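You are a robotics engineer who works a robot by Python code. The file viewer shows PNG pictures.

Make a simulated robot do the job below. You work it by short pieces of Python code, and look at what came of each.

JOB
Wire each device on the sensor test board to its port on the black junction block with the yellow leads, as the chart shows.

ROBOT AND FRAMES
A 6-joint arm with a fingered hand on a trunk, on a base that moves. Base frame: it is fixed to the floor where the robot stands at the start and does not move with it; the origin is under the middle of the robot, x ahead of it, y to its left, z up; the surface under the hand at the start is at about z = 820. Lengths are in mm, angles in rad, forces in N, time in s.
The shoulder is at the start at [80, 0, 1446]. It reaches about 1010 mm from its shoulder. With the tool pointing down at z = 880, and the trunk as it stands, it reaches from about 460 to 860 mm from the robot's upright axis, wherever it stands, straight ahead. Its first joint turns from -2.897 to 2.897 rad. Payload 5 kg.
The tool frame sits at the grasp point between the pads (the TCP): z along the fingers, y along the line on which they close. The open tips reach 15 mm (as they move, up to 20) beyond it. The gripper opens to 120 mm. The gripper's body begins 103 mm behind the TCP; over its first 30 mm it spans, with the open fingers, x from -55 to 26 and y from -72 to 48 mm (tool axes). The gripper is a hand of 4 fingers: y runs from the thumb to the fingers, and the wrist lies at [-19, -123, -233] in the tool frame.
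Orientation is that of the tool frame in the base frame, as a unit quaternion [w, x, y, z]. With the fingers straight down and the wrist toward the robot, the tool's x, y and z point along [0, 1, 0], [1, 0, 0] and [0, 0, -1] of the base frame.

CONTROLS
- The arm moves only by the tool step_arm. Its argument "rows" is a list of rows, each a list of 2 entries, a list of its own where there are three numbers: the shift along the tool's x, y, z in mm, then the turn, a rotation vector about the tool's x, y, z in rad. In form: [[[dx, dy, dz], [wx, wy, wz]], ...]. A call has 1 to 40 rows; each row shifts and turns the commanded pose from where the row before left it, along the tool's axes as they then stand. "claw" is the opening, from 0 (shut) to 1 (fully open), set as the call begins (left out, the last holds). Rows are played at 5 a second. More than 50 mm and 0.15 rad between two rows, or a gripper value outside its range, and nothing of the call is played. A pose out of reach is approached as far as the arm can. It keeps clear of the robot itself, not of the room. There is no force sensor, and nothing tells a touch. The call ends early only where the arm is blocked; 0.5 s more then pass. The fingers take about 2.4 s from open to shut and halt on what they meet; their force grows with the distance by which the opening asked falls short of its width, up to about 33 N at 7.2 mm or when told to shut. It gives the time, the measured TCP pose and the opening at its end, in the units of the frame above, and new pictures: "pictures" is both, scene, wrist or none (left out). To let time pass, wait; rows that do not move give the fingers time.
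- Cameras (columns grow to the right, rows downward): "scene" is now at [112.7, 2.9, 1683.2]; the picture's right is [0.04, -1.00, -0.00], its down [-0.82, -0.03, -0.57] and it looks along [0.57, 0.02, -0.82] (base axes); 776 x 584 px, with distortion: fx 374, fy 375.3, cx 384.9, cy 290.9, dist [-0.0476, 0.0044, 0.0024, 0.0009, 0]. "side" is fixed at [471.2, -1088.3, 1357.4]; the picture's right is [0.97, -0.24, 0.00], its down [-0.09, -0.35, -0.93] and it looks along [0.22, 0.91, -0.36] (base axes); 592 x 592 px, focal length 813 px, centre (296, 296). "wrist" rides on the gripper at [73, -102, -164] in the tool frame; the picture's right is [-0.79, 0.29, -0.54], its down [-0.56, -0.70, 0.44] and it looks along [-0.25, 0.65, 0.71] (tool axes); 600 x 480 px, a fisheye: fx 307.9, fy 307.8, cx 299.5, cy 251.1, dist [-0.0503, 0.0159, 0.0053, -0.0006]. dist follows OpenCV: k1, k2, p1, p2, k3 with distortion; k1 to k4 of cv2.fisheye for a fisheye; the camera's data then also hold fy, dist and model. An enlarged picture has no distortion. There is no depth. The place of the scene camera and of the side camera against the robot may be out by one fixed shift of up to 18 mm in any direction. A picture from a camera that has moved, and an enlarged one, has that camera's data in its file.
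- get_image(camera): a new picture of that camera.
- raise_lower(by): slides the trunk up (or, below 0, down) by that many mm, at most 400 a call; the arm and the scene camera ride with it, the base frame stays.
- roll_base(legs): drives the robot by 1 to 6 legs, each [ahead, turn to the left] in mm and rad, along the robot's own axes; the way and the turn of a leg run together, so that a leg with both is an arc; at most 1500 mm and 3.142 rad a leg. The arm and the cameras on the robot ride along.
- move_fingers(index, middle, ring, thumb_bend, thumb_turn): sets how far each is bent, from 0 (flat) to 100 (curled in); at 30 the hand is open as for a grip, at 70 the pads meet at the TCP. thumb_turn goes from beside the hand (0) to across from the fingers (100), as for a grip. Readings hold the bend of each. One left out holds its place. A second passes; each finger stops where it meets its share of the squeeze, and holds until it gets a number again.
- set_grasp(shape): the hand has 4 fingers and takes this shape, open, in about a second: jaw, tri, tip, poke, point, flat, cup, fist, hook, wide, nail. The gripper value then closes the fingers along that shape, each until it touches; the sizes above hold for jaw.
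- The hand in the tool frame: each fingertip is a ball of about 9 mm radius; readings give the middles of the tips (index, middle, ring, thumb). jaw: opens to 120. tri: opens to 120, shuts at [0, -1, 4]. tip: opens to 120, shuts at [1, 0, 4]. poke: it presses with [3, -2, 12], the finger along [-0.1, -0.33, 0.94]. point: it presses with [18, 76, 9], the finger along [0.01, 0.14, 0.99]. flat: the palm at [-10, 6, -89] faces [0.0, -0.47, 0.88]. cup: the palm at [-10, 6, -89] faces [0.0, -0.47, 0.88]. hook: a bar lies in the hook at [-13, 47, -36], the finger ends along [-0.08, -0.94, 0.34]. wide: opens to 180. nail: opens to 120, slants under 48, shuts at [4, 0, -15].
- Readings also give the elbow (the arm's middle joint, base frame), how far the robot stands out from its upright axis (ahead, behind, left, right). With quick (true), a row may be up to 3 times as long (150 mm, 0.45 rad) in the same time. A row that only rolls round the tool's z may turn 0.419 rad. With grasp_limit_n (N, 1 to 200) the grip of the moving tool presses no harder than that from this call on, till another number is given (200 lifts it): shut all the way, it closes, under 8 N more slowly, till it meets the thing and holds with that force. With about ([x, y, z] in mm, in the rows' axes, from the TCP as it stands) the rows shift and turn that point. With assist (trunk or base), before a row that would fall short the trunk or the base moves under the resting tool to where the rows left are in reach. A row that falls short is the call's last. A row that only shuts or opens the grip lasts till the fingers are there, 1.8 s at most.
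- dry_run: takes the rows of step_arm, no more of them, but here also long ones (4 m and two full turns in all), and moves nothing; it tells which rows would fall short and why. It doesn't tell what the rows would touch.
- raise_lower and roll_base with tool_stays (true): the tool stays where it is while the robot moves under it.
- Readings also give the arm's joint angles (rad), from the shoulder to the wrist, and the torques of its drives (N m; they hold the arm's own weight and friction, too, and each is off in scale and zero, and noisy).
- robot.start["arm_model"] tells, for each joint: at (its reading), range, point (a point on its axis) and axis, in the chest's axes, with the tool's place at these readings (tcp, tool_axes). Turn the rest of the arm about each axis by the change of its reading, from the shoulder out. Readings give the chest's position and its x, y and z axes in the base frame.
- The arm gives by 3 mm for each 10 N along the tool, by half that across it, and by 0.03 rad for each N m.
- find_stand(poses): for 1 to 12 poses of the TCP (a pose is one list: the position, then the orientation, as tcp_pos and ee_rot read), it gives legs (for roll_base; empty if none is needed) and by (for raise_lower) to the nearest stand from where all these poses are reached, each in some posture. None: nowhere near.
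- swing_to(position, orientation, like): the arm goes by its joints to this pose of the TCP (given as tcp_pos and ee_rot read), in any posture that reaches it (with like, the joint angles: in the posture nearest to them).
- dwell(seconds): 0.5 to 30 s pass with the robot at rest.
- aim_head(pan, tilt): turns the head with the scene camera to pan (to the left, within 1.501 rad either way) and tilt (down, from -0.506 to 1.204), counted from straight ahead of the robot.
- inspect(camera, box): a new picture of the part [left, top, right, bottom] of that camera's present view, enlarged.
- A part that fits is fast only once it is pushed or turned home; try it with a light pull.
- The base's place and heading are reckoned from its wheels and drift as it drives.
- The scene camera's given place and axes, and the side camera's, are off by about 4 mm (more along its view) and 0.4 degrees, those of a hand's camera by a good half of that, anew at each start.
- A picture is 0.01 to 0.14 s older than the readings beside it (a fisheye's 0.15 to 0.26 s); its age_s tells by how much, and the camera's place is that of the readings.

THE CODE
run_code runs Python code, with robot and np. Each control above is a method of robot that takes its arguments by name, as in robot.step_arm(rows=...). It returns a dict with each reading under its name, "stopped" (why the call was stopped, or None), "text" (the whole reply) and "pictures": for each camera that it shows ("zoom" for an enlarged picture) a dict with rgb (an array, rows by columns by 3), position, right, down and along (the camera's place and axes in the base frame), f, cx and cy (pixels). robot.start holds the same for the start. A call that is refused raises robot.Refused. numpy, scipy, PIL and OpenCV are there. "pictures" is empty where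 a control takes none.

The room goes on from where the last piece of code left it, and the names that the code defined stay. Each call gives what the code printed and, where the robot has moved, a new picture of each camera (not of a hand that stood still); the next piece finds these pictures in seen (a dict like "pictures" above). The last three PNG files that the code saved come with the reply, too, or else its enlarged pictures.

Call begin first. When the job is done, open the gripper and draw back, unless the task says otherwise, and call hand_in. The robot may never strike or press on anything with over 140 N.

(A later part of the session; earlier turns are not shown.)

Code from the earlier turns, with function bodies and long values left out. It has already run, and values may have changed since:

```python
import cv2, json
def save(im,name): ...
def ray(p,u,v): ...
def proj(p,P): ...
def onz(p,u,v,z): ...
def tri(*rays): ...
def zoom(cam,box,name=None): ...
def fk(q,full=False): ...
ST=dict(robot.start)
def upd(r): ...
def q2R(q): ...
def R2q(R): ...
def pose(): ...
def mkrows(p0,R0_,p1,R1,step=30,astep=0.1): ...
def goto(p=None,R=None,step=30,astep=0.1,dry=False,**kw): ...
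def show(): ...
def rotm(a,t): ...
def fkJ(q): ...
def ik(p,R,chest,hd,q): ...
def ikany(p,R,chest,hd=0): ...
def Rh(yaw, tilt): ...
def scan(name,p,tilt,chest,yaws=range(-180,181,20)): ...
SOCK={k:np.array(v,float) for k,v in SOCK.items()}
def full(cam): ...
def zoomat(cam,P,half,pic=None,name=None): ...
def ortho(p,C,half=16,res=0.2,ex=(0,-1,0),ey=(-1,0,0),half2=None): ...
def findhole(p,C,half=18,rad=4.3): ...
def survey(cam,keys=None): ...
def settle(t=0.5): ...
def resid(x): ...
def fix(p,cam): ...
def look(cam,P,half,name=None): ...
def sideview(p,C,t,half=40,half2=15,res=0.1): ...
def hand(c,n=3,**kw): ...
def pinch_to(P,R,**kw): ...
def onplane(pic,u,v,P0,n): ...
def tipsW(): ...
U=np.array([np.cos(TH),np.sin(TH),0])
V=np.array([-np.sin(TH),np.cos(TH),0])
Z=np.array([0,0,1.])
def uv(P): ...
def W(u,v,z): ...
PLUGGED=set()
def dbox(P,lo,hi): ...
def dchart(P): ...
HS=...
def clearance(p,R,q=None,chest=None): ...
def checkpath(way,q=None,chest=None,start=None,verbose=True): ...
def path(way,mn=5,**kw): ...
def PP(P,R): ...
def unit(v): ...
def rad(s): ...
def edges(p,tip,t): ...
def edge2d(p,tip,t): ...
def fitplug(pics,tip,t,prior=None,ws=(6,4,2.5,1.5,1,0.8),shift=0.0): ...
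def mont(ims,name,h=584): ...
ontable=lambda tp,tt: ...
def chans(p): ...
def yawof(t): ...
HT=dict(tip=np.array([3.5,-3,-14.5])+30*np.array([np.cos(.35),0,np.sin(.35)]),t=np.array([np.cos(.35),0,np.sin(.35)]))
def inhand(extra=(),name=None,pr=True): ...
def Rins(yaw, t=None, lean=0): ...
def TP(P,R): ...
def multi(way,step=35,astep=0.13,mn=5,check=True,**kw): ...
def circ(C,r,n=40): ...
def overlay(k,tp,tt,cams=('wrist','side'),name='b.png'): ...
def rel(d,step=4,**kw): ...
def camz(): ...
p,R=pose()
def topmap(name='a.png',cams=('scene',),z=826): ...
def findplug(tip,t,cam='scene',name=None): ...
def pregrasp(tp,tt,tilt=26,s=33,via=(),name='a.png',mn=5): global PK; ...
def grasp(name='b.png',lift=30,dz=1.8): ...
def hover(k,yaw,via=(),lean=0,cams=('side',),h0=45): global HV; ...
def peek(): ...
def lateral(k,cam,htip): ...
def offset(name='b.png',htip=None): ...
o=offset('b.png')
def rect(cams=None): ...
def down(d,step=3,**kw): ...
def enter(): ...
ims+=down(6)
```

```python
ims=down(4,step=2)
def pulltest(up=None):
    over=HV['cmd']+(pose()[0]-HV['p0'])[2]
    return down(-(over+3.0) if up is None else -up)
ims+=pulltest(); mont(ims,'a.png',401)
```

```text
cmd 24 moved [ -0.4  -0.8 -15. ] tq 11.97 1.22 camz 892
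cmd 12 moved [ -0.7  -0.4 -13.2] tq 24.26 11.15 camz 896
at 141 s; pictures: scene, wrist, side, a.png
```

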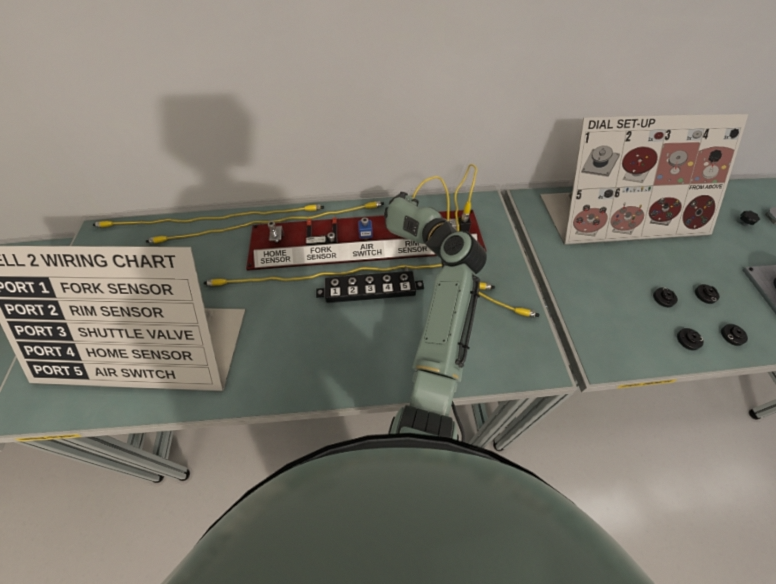

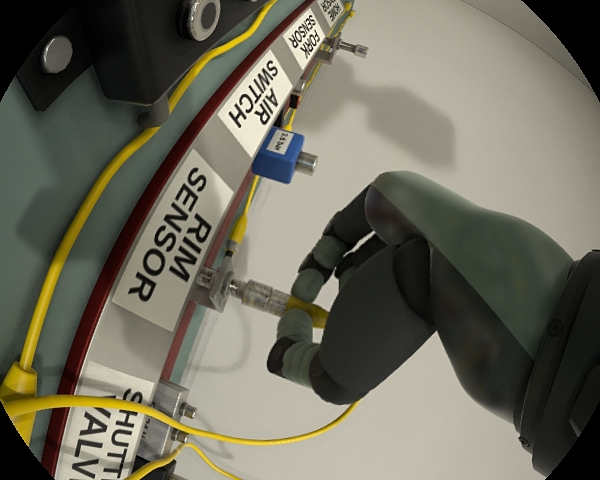

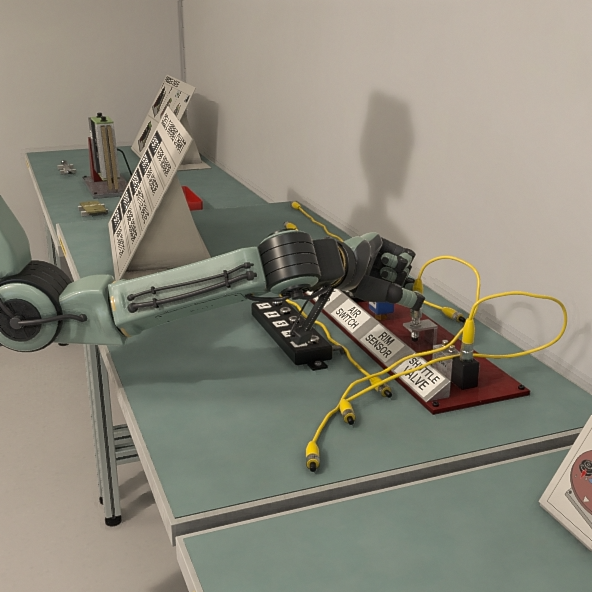

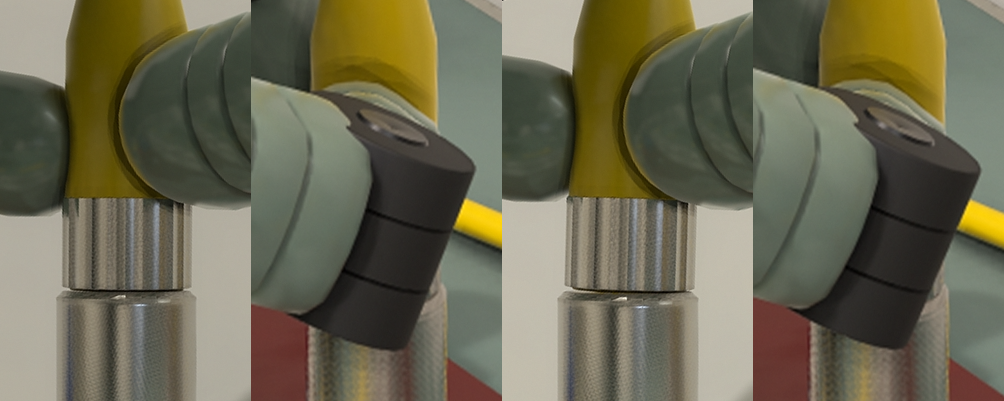

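```python
def release(back=45,up=120):
    rel([0,0,-2.5],step=3); hand(0.24,n=3); PLUGGED.add(HV['k'])
    p,R=pose(); zz=R[:,2].copy()
    multi([(p-back*zz+[0,0,6],R)],step=12,check=False)
    p,R=pose(); zz[2]=0; multi([(p-30*unit(zz)+[0,0,up],R)]); settle()
release()
multi([(W(700,120,1050),Rh(30,0))])
upd(robot.set_grasp(shape='point')); settle(); show()
p,R=pose(); zs=look('side',p+R@np.array([0,40,-40.]),80,'b.png')
topmap('a.png')
```

```text
clear [('knuck', 'srim', 48), ('knuck', 'sair', 76), ('knuck', 'airb', 79), ('palm', 'srim', 84)] q [ 0.25  0.33  0.    2.    0.8  -1.24 -1.86]
IK FAIL toward [ 679.8  205.6 1050. ] 0.8571428571428571 [-0.25  0.46  0.    2.28  0.13 -1.97 -0.42]
Traceback (most recent call last):
  File "code41", line 8, in <module>
    multi([(W(700,120,1050),Rh(30,0))])
    ~~~~~^^^^^^^^^^^^^^^^^^^^^^^^^^^^^^
  File "code26", line 5, in multi
    if c<mn: raise RuntimeError('clearance %.1f'%c)
             ^^^^^^^^^^^^^^^^^^^^^^^^^^^^^^^^^^^^^^
RuntimeError: clearance -999.0
at 147 s; pictures: scene, wrist, side
```

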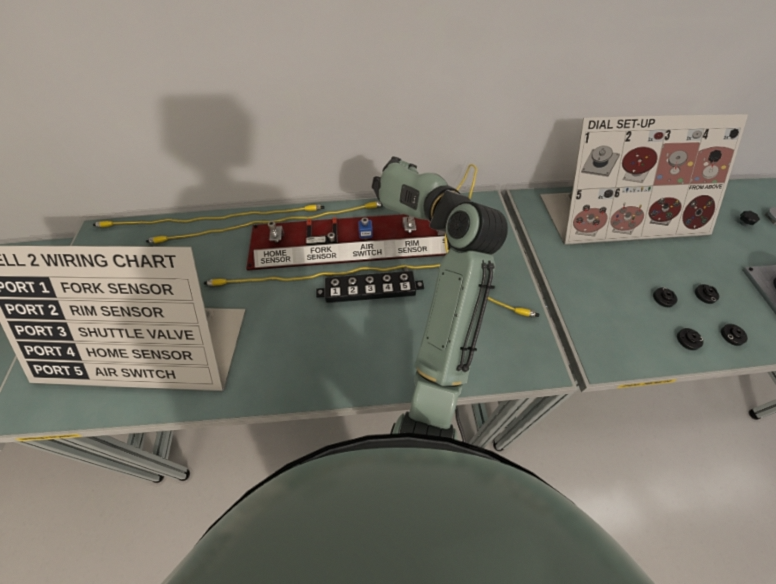

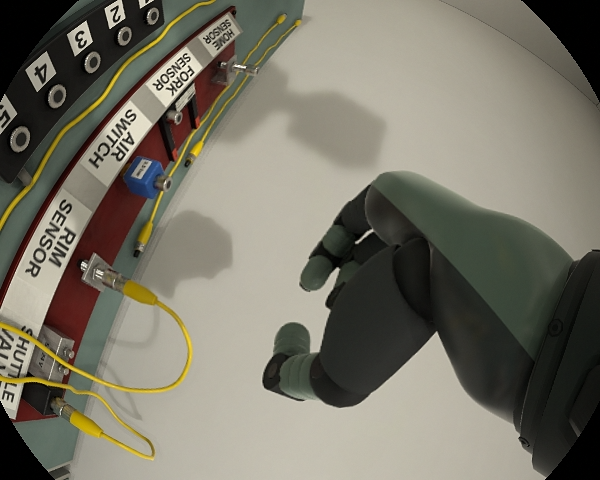

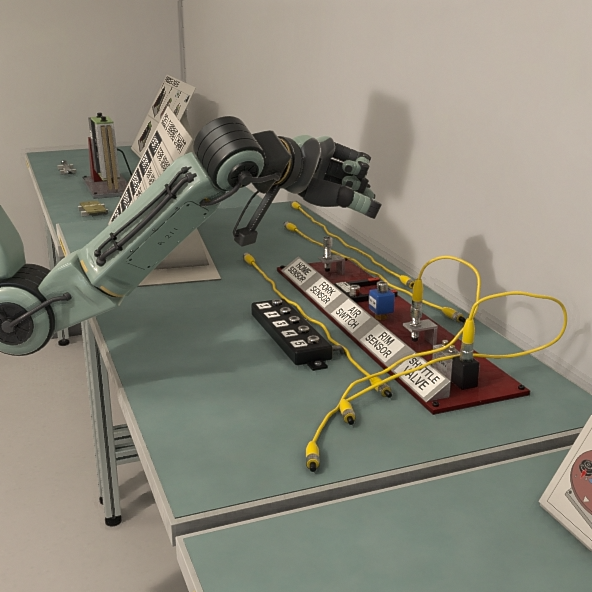

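```python
def Rp(yaw,lean,tilt=0): return Rh(yaw,tilt)@rotm([1,0,0],-np.radians(lean))
multi([(W(720,80,1000),Rp(25,20))])
upd(robot.set_grasp(shape='point')); settle(); show()
p,R=pose(); zs=look('side',p+R@np.array([0,40,-40.]),80,'b.png')
topmap('a.png')
```

```text
clear [('fore', 'table', 105), ('knuck', 'srim', 130), ('knuck', 'block', 153), ('palm', 'chart', 154)] q [-0.21  0.16  0.    2.37  0.19 -1.55 -0.13]
t 151.6 tcp [ 705.   169.8 1000.6] z [ 0.31  0.14 -0.94] y [0.85 0.4  0.34] open 0.0 bend [28.0, 100.0, 100.0, 100.0, 87.0] 
 q [-0.211, 0.169, 0.0, 2.363, 0.188, -1.553, -0.134] tips [[18.7, 75.3, -0.2], [-12.9, -7.8, -67.8], [-33.2, -11.3, -74.4], [22.8, 36.4, -32.3]] 
 base [131.2, 1.8, -0.004] chest [132.1, 0.6, 1316.5] elbow [317.9, 22.3, 924.4]
at 152 s; pictures: scene, wrist, side, b.png, a.png
```

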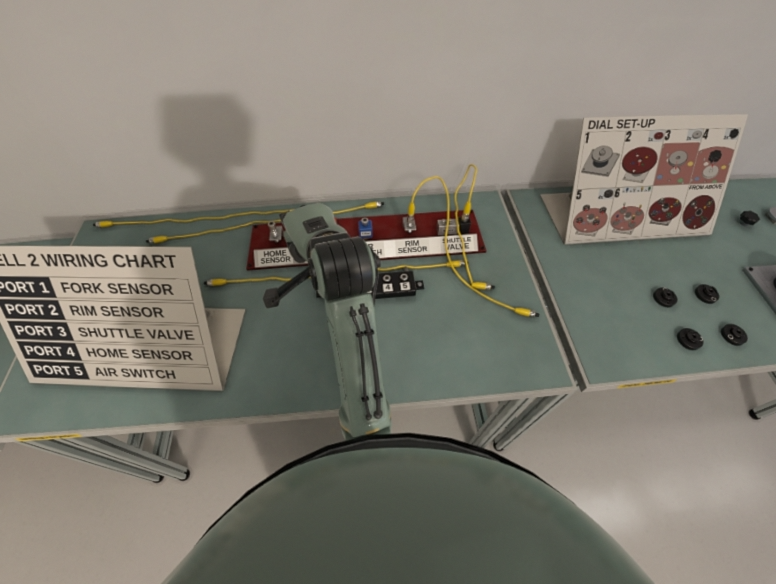

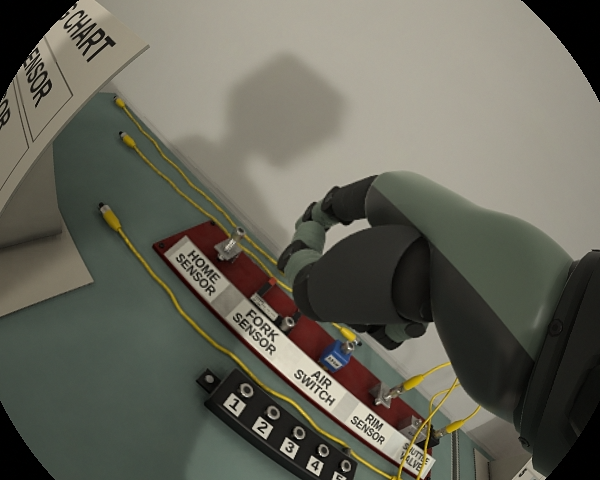

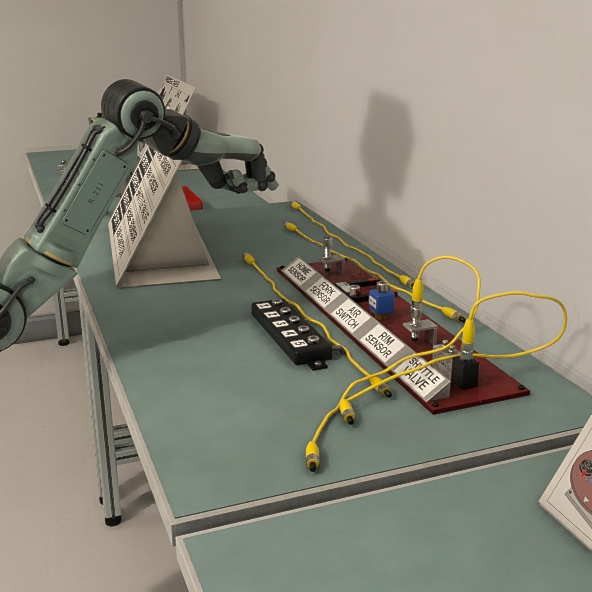

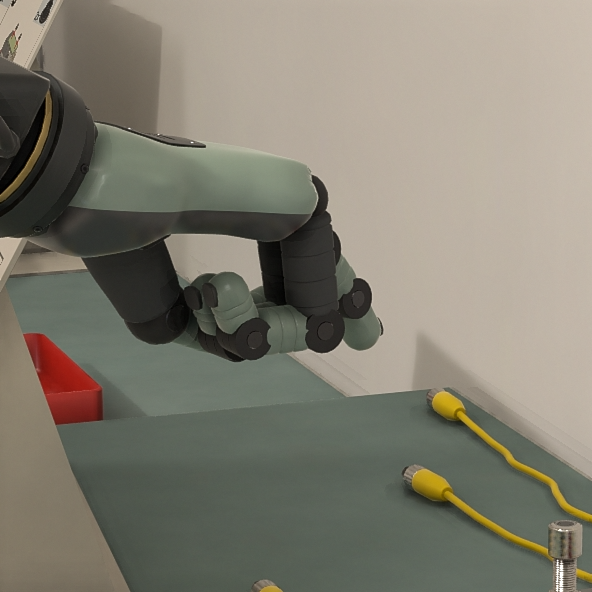

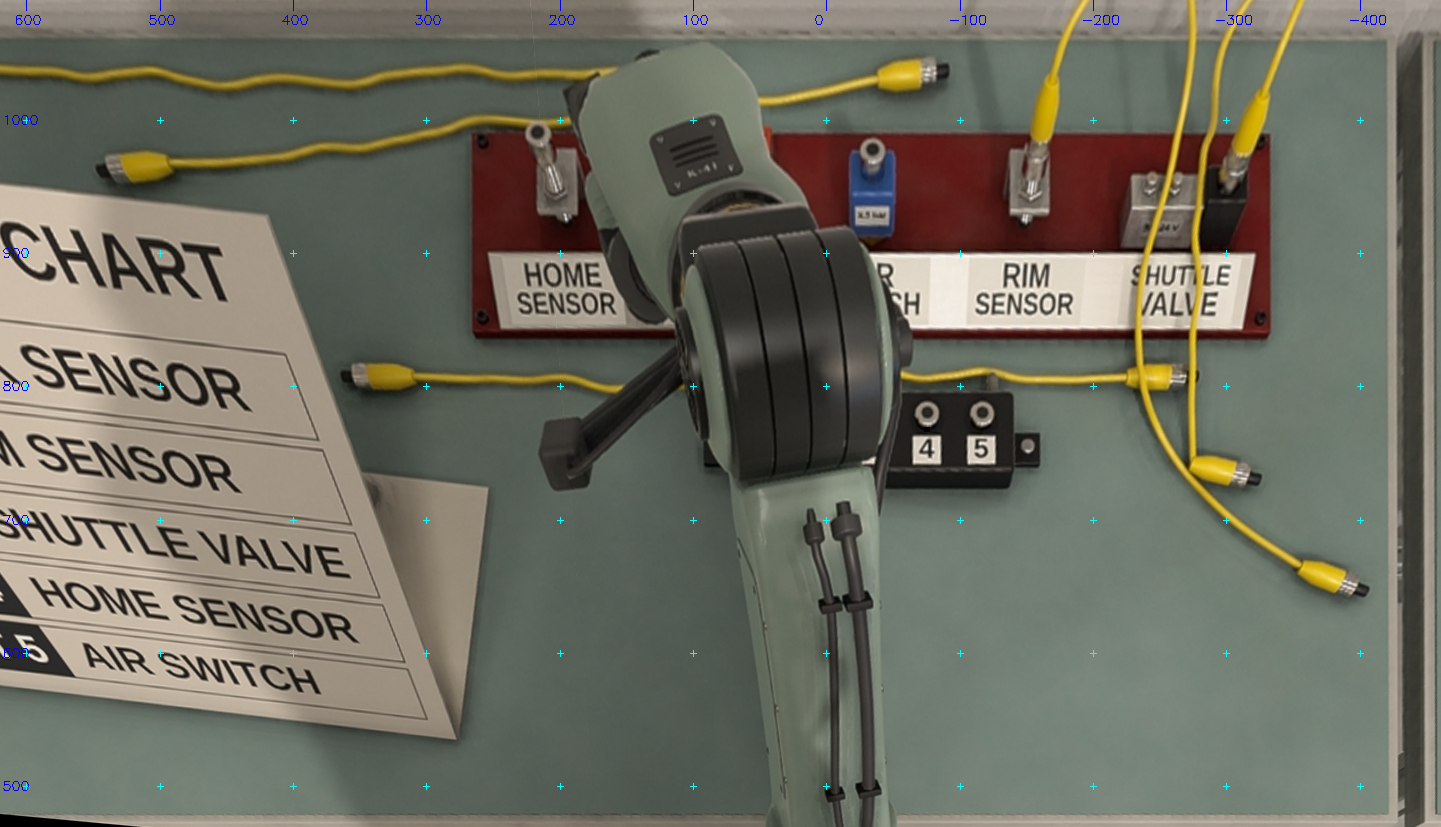

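```python
FT=np.array([18.7,75.3,-0.2])
def FP(P,R): return (np.array(P,float)-R@FT,R)
HS_NAIL=dict(HS); HS_PT=dict(HS); HS_PT['knuck']=[(-33,34,-33,11),(-33,0,-40,10),(-11,34,-27,11),(-33,35,-65,12),(-33,-8,-66,9),(15,62,-50,11),(17,72,-22,10),(23,36,-32,11),(20,0,-40,12),(12,-25,-55,15)]
HS=HS_PT
def ftip(): p,R=pose(); return p+R@np.array(ST['fingertips'][0])
Rq=Rp(15,0)
multi([FP(W(822,150,900),Rq),FP(W(822,150,838),Rq)],mn=0); settle(); print(uv(ftip()))
goto(*FP(W(822,150,829),Rq),step=4); settle(); print(uv(ftip()),ST['fingertips'][0],ST['joint torques'])
z=look('side',W(822,150,830),40,'b.png')
```

```text
clear [('knuck', 'block', 24), ('knuck', 'table', 30), ('knuck', 'board', 31), ('knuck', 'wedge', 33)] q [-0.39  0.21  0.    1.9  -0.07 -1.48  0.1 ]
[822.34 150.61 837.61]
[820.45 149.94 830.2 ] [18.7, 75.3, -0.2] [0.36, 18.35, -0.34, 8.77, 0.13, 1.35, 0.11]
at 155 s; pictures: scene, wrist, side, b.png
```

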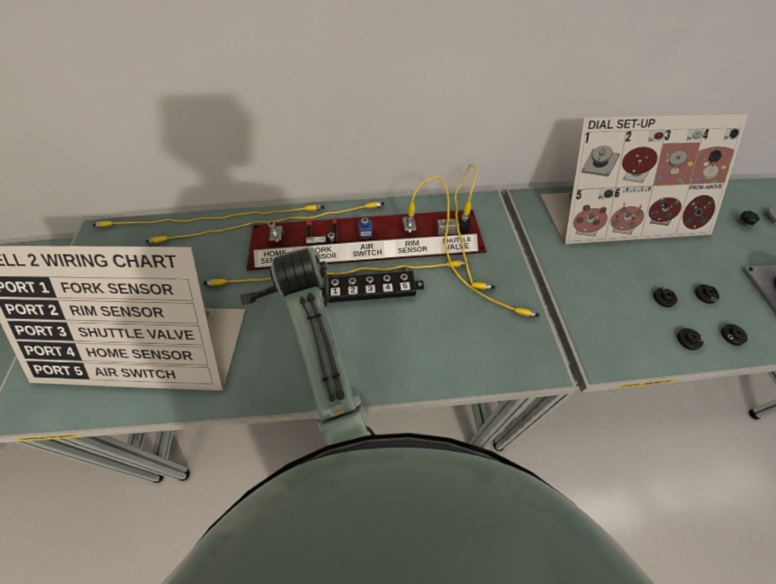

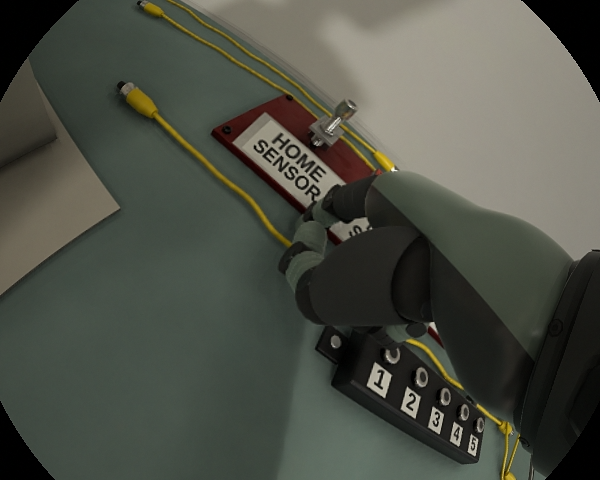

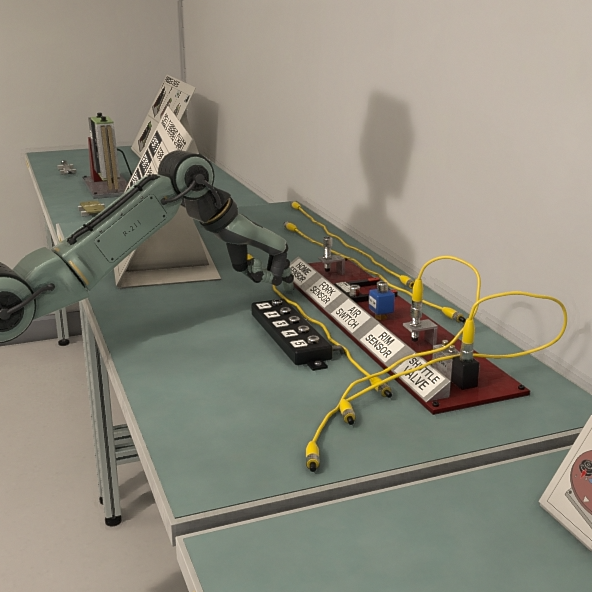

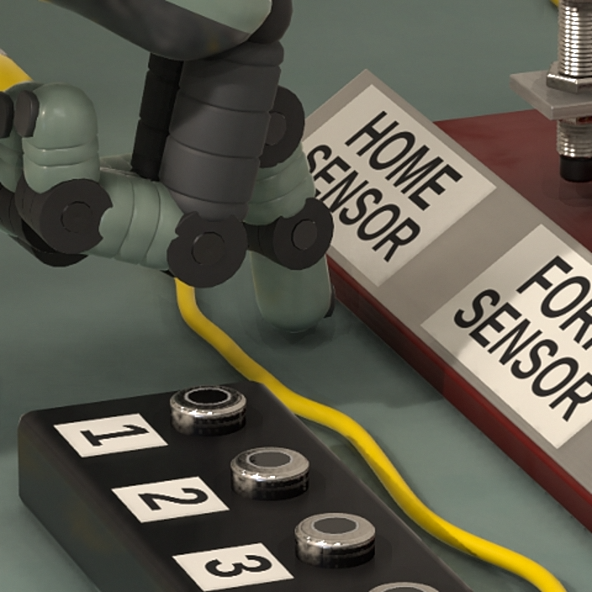

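```python
rel([0,0,-1.8],step=2); settle(); print(uv(ftip()),ST['joint torques'])
rel(-75*U,step=8); settle(); print(uv(ftip()),ST['joint torques']); save(full('wrist')['rgb'],'a.png')
rel(-55*U-10*V,step=8); settle(); print(uv(ftip()),ST['joint torques'])
```

```text
[821.48 150.11 828.39] [0.65, 17.46, -0.78, 8.19, 0.12, 1.32, 0.13]
[746.05 149.73 829.59] [0.12, 13.22, -0.9, 8.52, 0.22, 1.09, 0.16]
[692.32 137.47 828.43] [0.28, 9.79, -0.48, 7.67, 0.07, 0.8, 0.02]
at 161 s; pictures: scene, wrist, side, a.png
```

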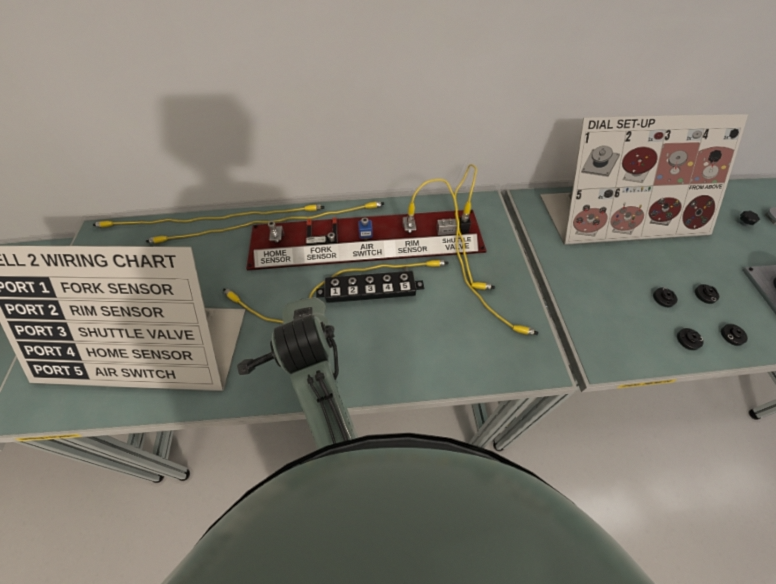

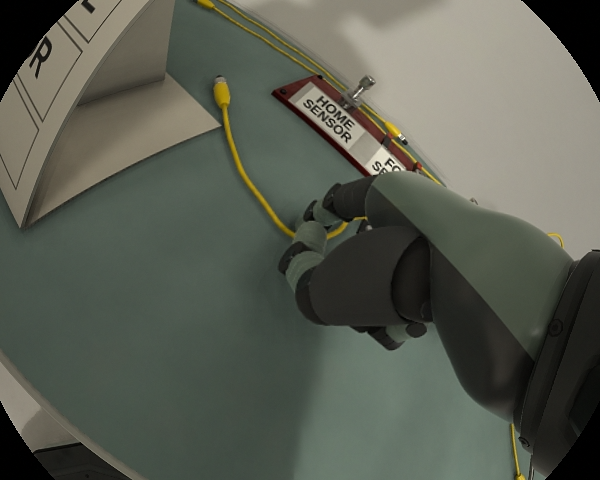

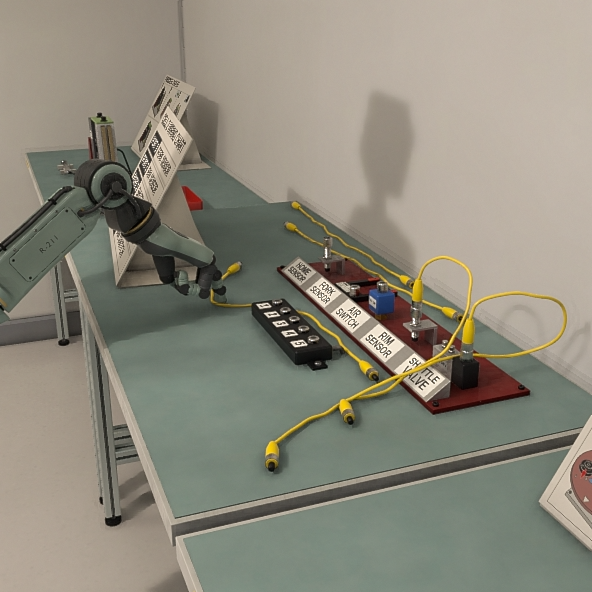

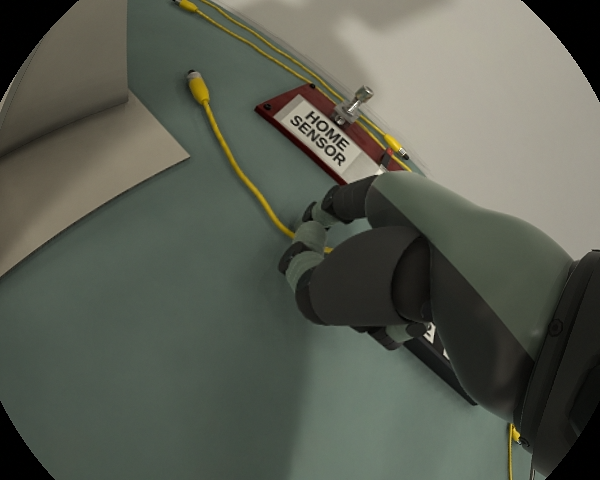

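```python
rel(-50*U-50*V,step=8); rel(-15*U-80*V,step=8); settle(); print(uv(ftip()),ST['joint torques'])
topmap('a.png')
```

```text
[626.29   8.7  828.73] [-0.13, 5.48, -1.27, 8.4, 0.28, 1.12, 0.15]
at 167 s; pictures: scene, wrist, side, a.png
```

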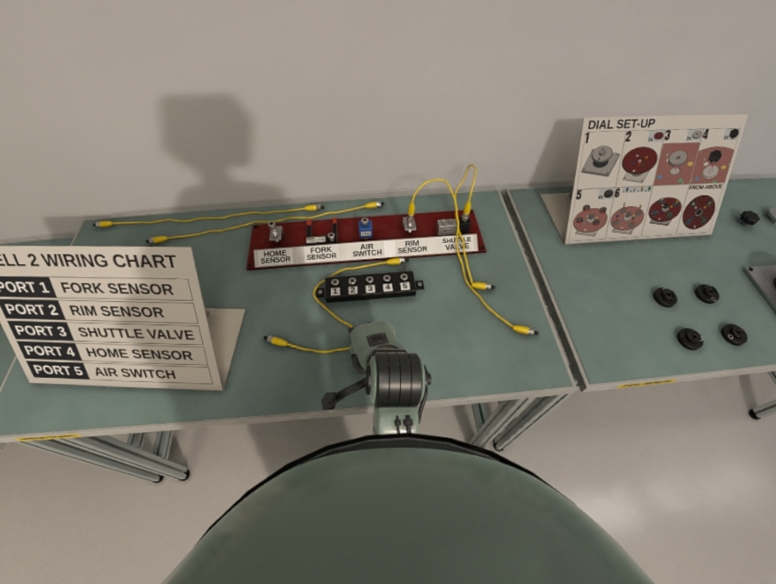

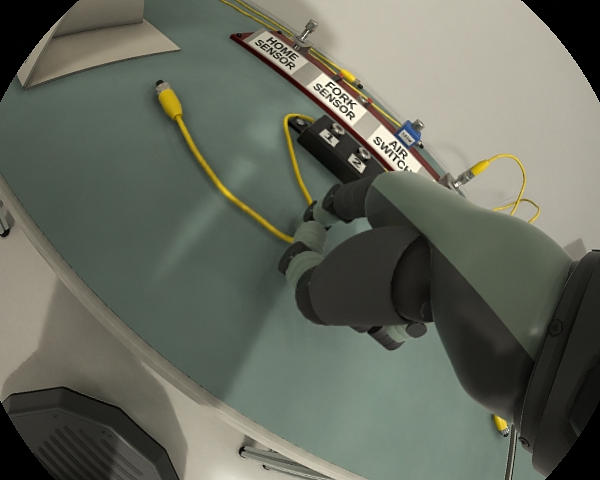

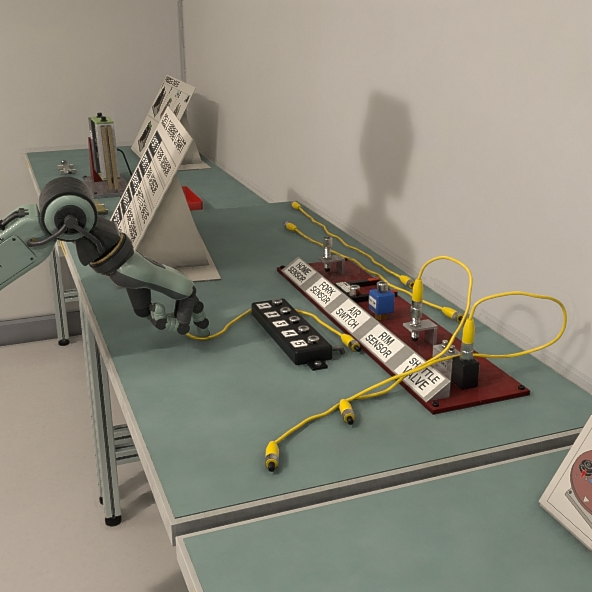

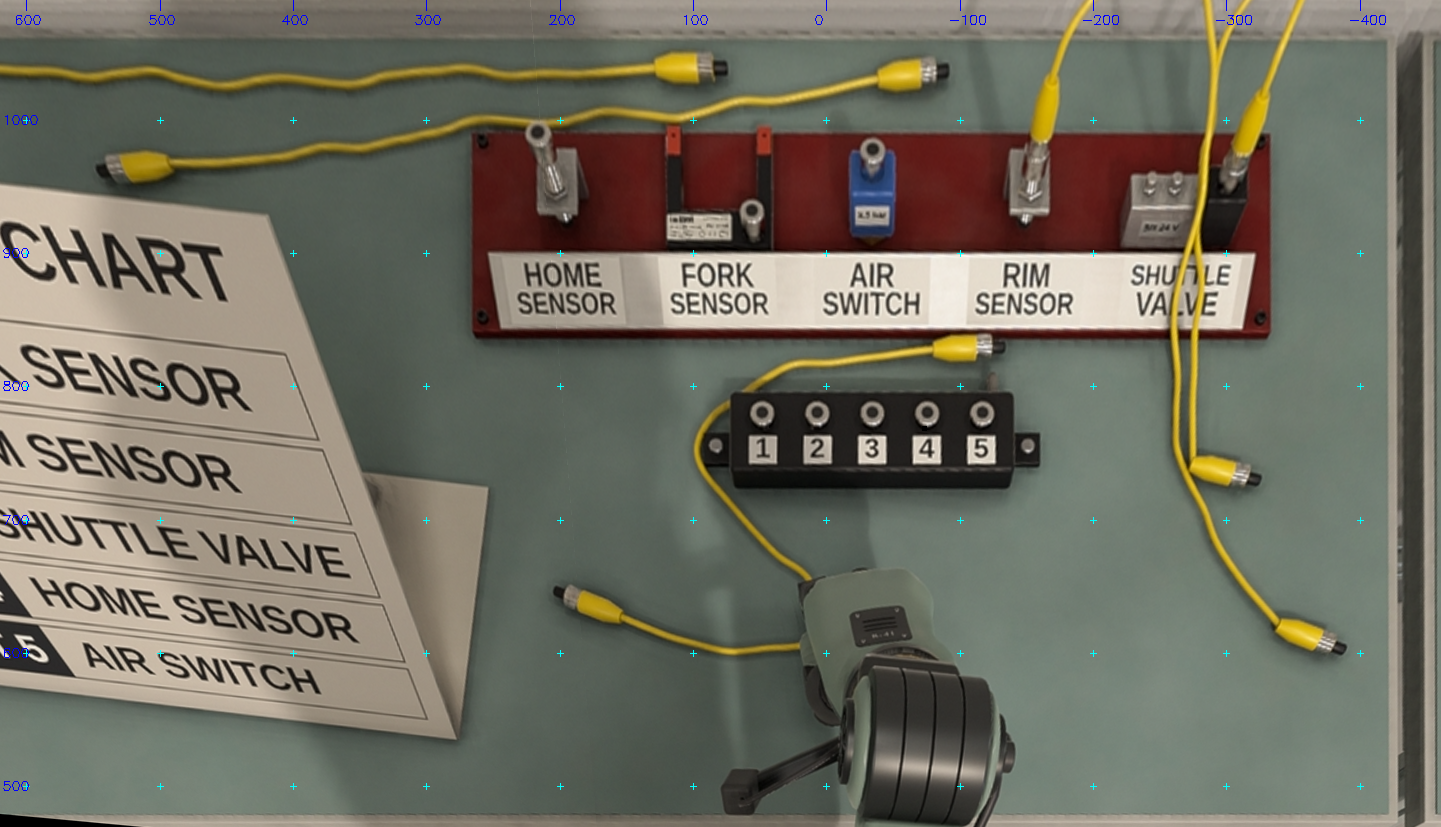

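```python
Rq=Rp(15,0); z0=ftip()[2]
multi([FP(W(640,-90,828.6),Rq),FP(W(640,-190,828.6),Rq)],step=10,mn=0); settle(); print(uv(ftip()),ST['joint torques'])
topmap('a.png')
```

```text
clear [('knuck', 'table', 20), ('palm', 'table', 53), ('knuck', 'block', 75), ('knuck', 's5', 108)] q [ 0.64 -0.04  0.    2.18  0.5  -1.7  -0.72]
[ 638.63 -192.01  829.4 ] [0.06, 10.84, -0.39, 8.12, 1.12, 1.06, 0.07]
at 172 s; pictures: scene, wrist, side, a.png
```

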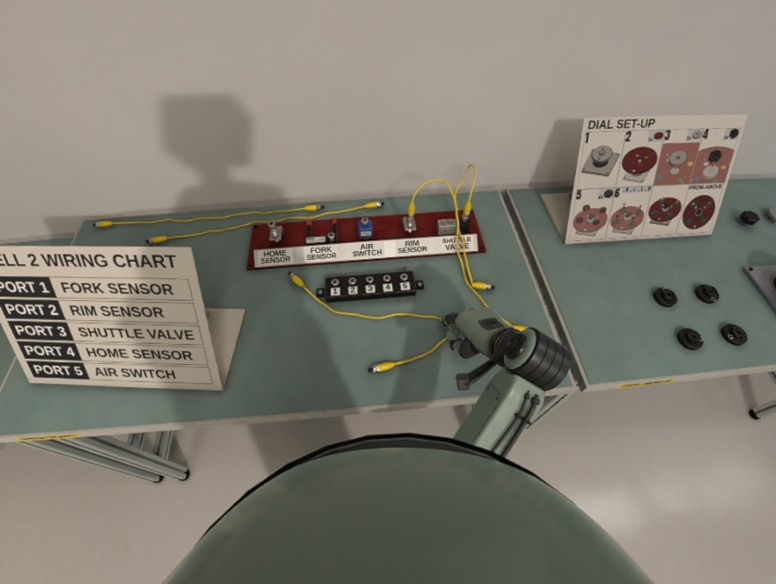

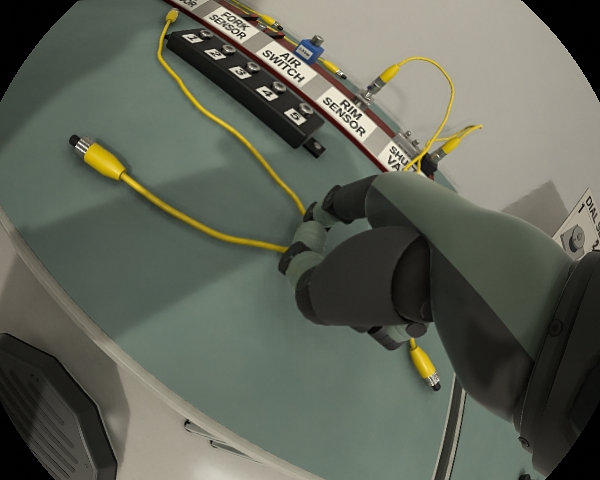

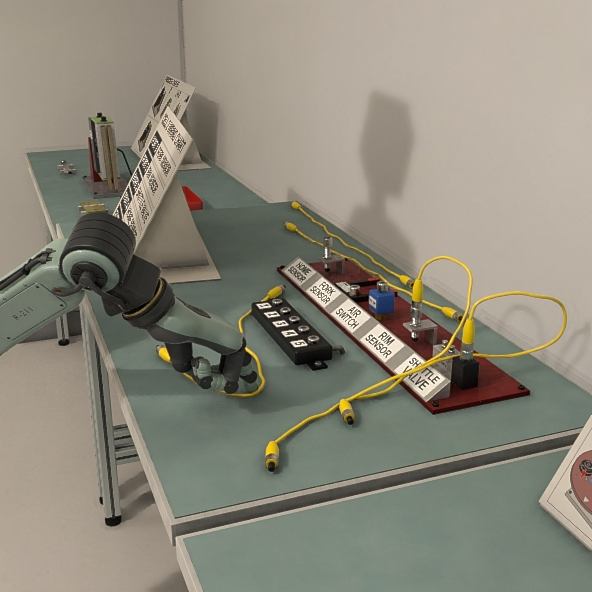

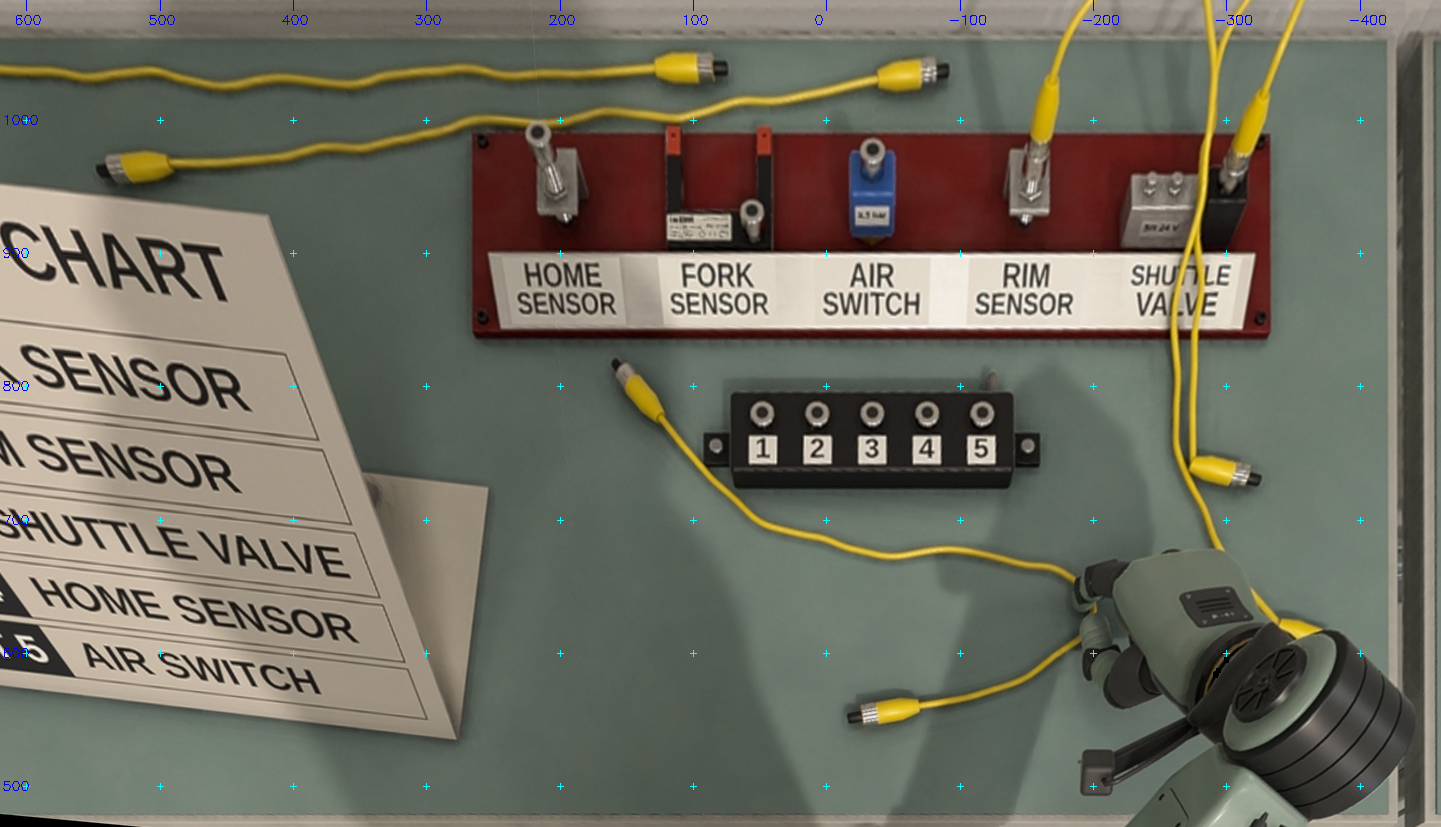

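```python
multi([FP(W(685,-235,828.6),Rq)],step=10,mn=0)
multi([FP(W(682,-225,845),Rq),FP(W(660,-200,930),Rq)],step=25,mn=0)
upd(robot.set_grasp(shape='nail')); HS=HS_NAIL
topmap('a.png'); show()
```

```text
clear [('knuck', 'table', 20), ('palm', 'table', 53), ('knuck', 'block', 89), ('knuck', 's5', 124)] q [ 0.64  0.11  0.    2.01  0.5  -1.67 -0.74]
clear [('knuck', 'table', 37), ('palm', 'table', 70), ('knuck', 'block', 91), ('knuck', 's5', 121)] q [ 0.61  0.18  0.    2.28  0.53 -1.96 -0.55]
t 176.4 tcp [ 614.1 -155.7  930.4] z [-0. -0. -1.] y [ 0.97  0.25 -0.  ] open 112.0 bend [30.0, 94.0, 96.0, 32.0, 97.0] 
 q [0.614, 0.18, 0.0, 2.285, 0.513, -1.962, -0.543] tips [[-0.6, 68.9, 2.6], [-11.9, -5.2, -56.8], [-32.7, -9.2, -66.7], [0.8, -65.0, 4.2]] 
 base [131.2, 1.8, -0.004] chest [131.3, 0.5, 1315.8] elbow [301.1, -65.5, 922.1]
at 177 s; pictures: scene, wrist, side, a.png
```

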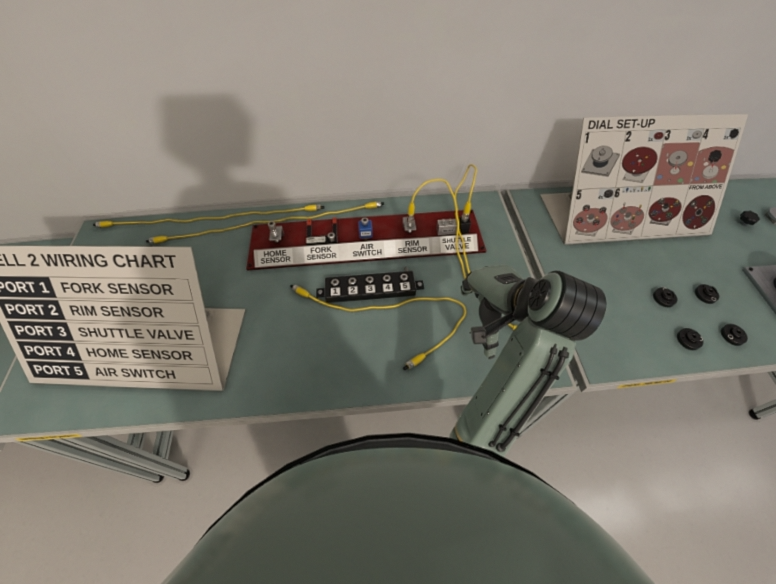

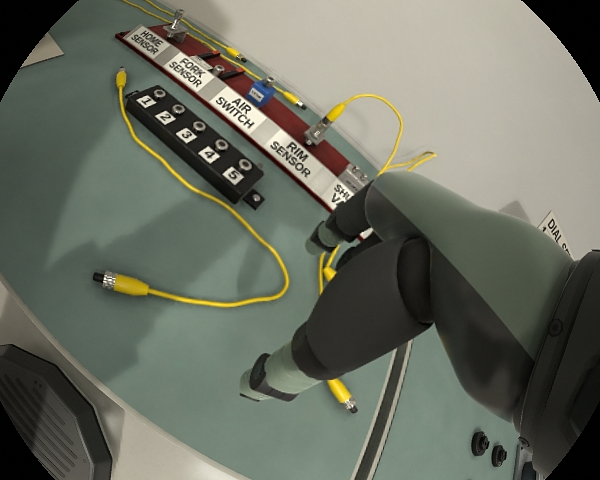

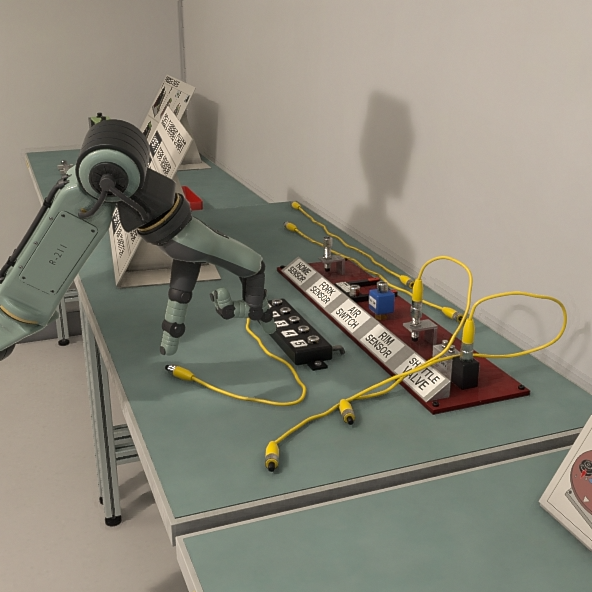

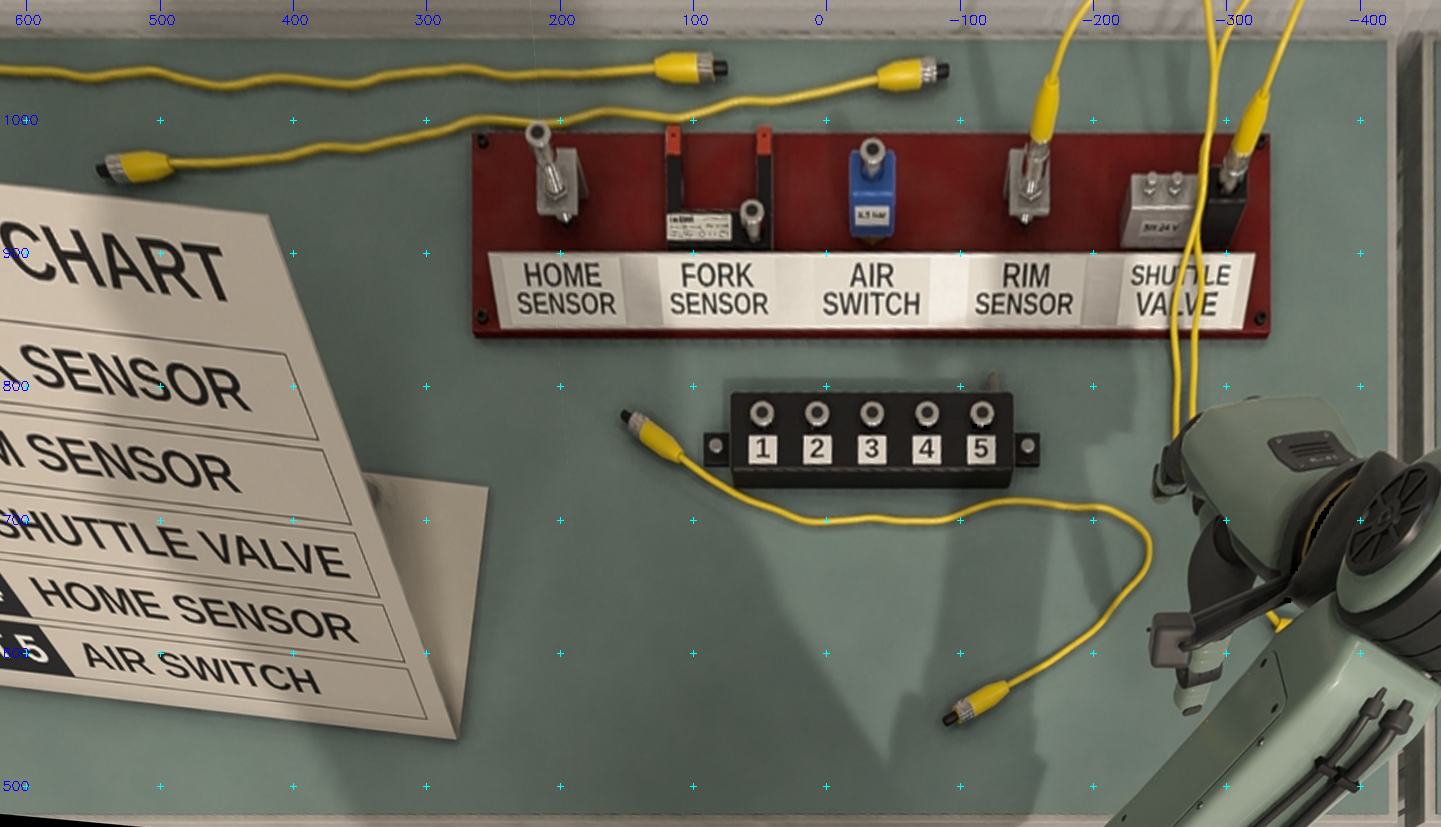

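```python
multi([(W(680,-30,930),Rp(15,5))])
upd(robot.set_grasp(shape='point')); HS=HS_PT
Rq=Rp(15,0,-10)
multi([FP(W(790,125,890),Rq),FP(W(790,125,836),Rq)],mn=0); settle()
goto(*FP(W(790,125,830),Rq),step=4); print(uv(ftip()))
multi([FP(W(740,122,830),Rq),FP(W(675,120,830),Rq)],step=10,mn=0)
multi([FP(W(682,120,850),Rq),FP(W(740,20,940),Rp(15,5))],step=25,mn=0)
upd(robot.set_grasp(shape='nail')); HS=HS_NAIL
topmap('a.png')
```

```text
clear [('knuck', 's3', 96), ('knuck', 'block', 97), ('knuck', 's2', 98), ('knuck', 's4', 102)] q [ 0.    0.12  0.    2.33  0.18 -1.73 -0.17]
clear [('knuck', 'block', 21), ('knuck', 's1', 22), ('knuck', 'table', 28), ('knuck', 'board', 54)] q [-0.45  0.15  0.    2.   -0.25 -1.52  0.05]
[790.97 123.64 829.63]
clear [('knuck', 'block', 15), ('knuck', 'table', 22), ('knuck', 's1', 26), ('knuck', 's2', 56)] q [-0.55 -0.11  0.    2.28 -0.31 -1.57  0.13]
clear [('knuck', 'table', 42), ('knuck', 'block', 52), ('knuck', 's1', 72), ('palm', 'table', 77)] q [-0.06  0.1   0.    2.37  0.14 -1.74 -0.13]
at 190 s; pictures: scene, wrist, side, a.png
```

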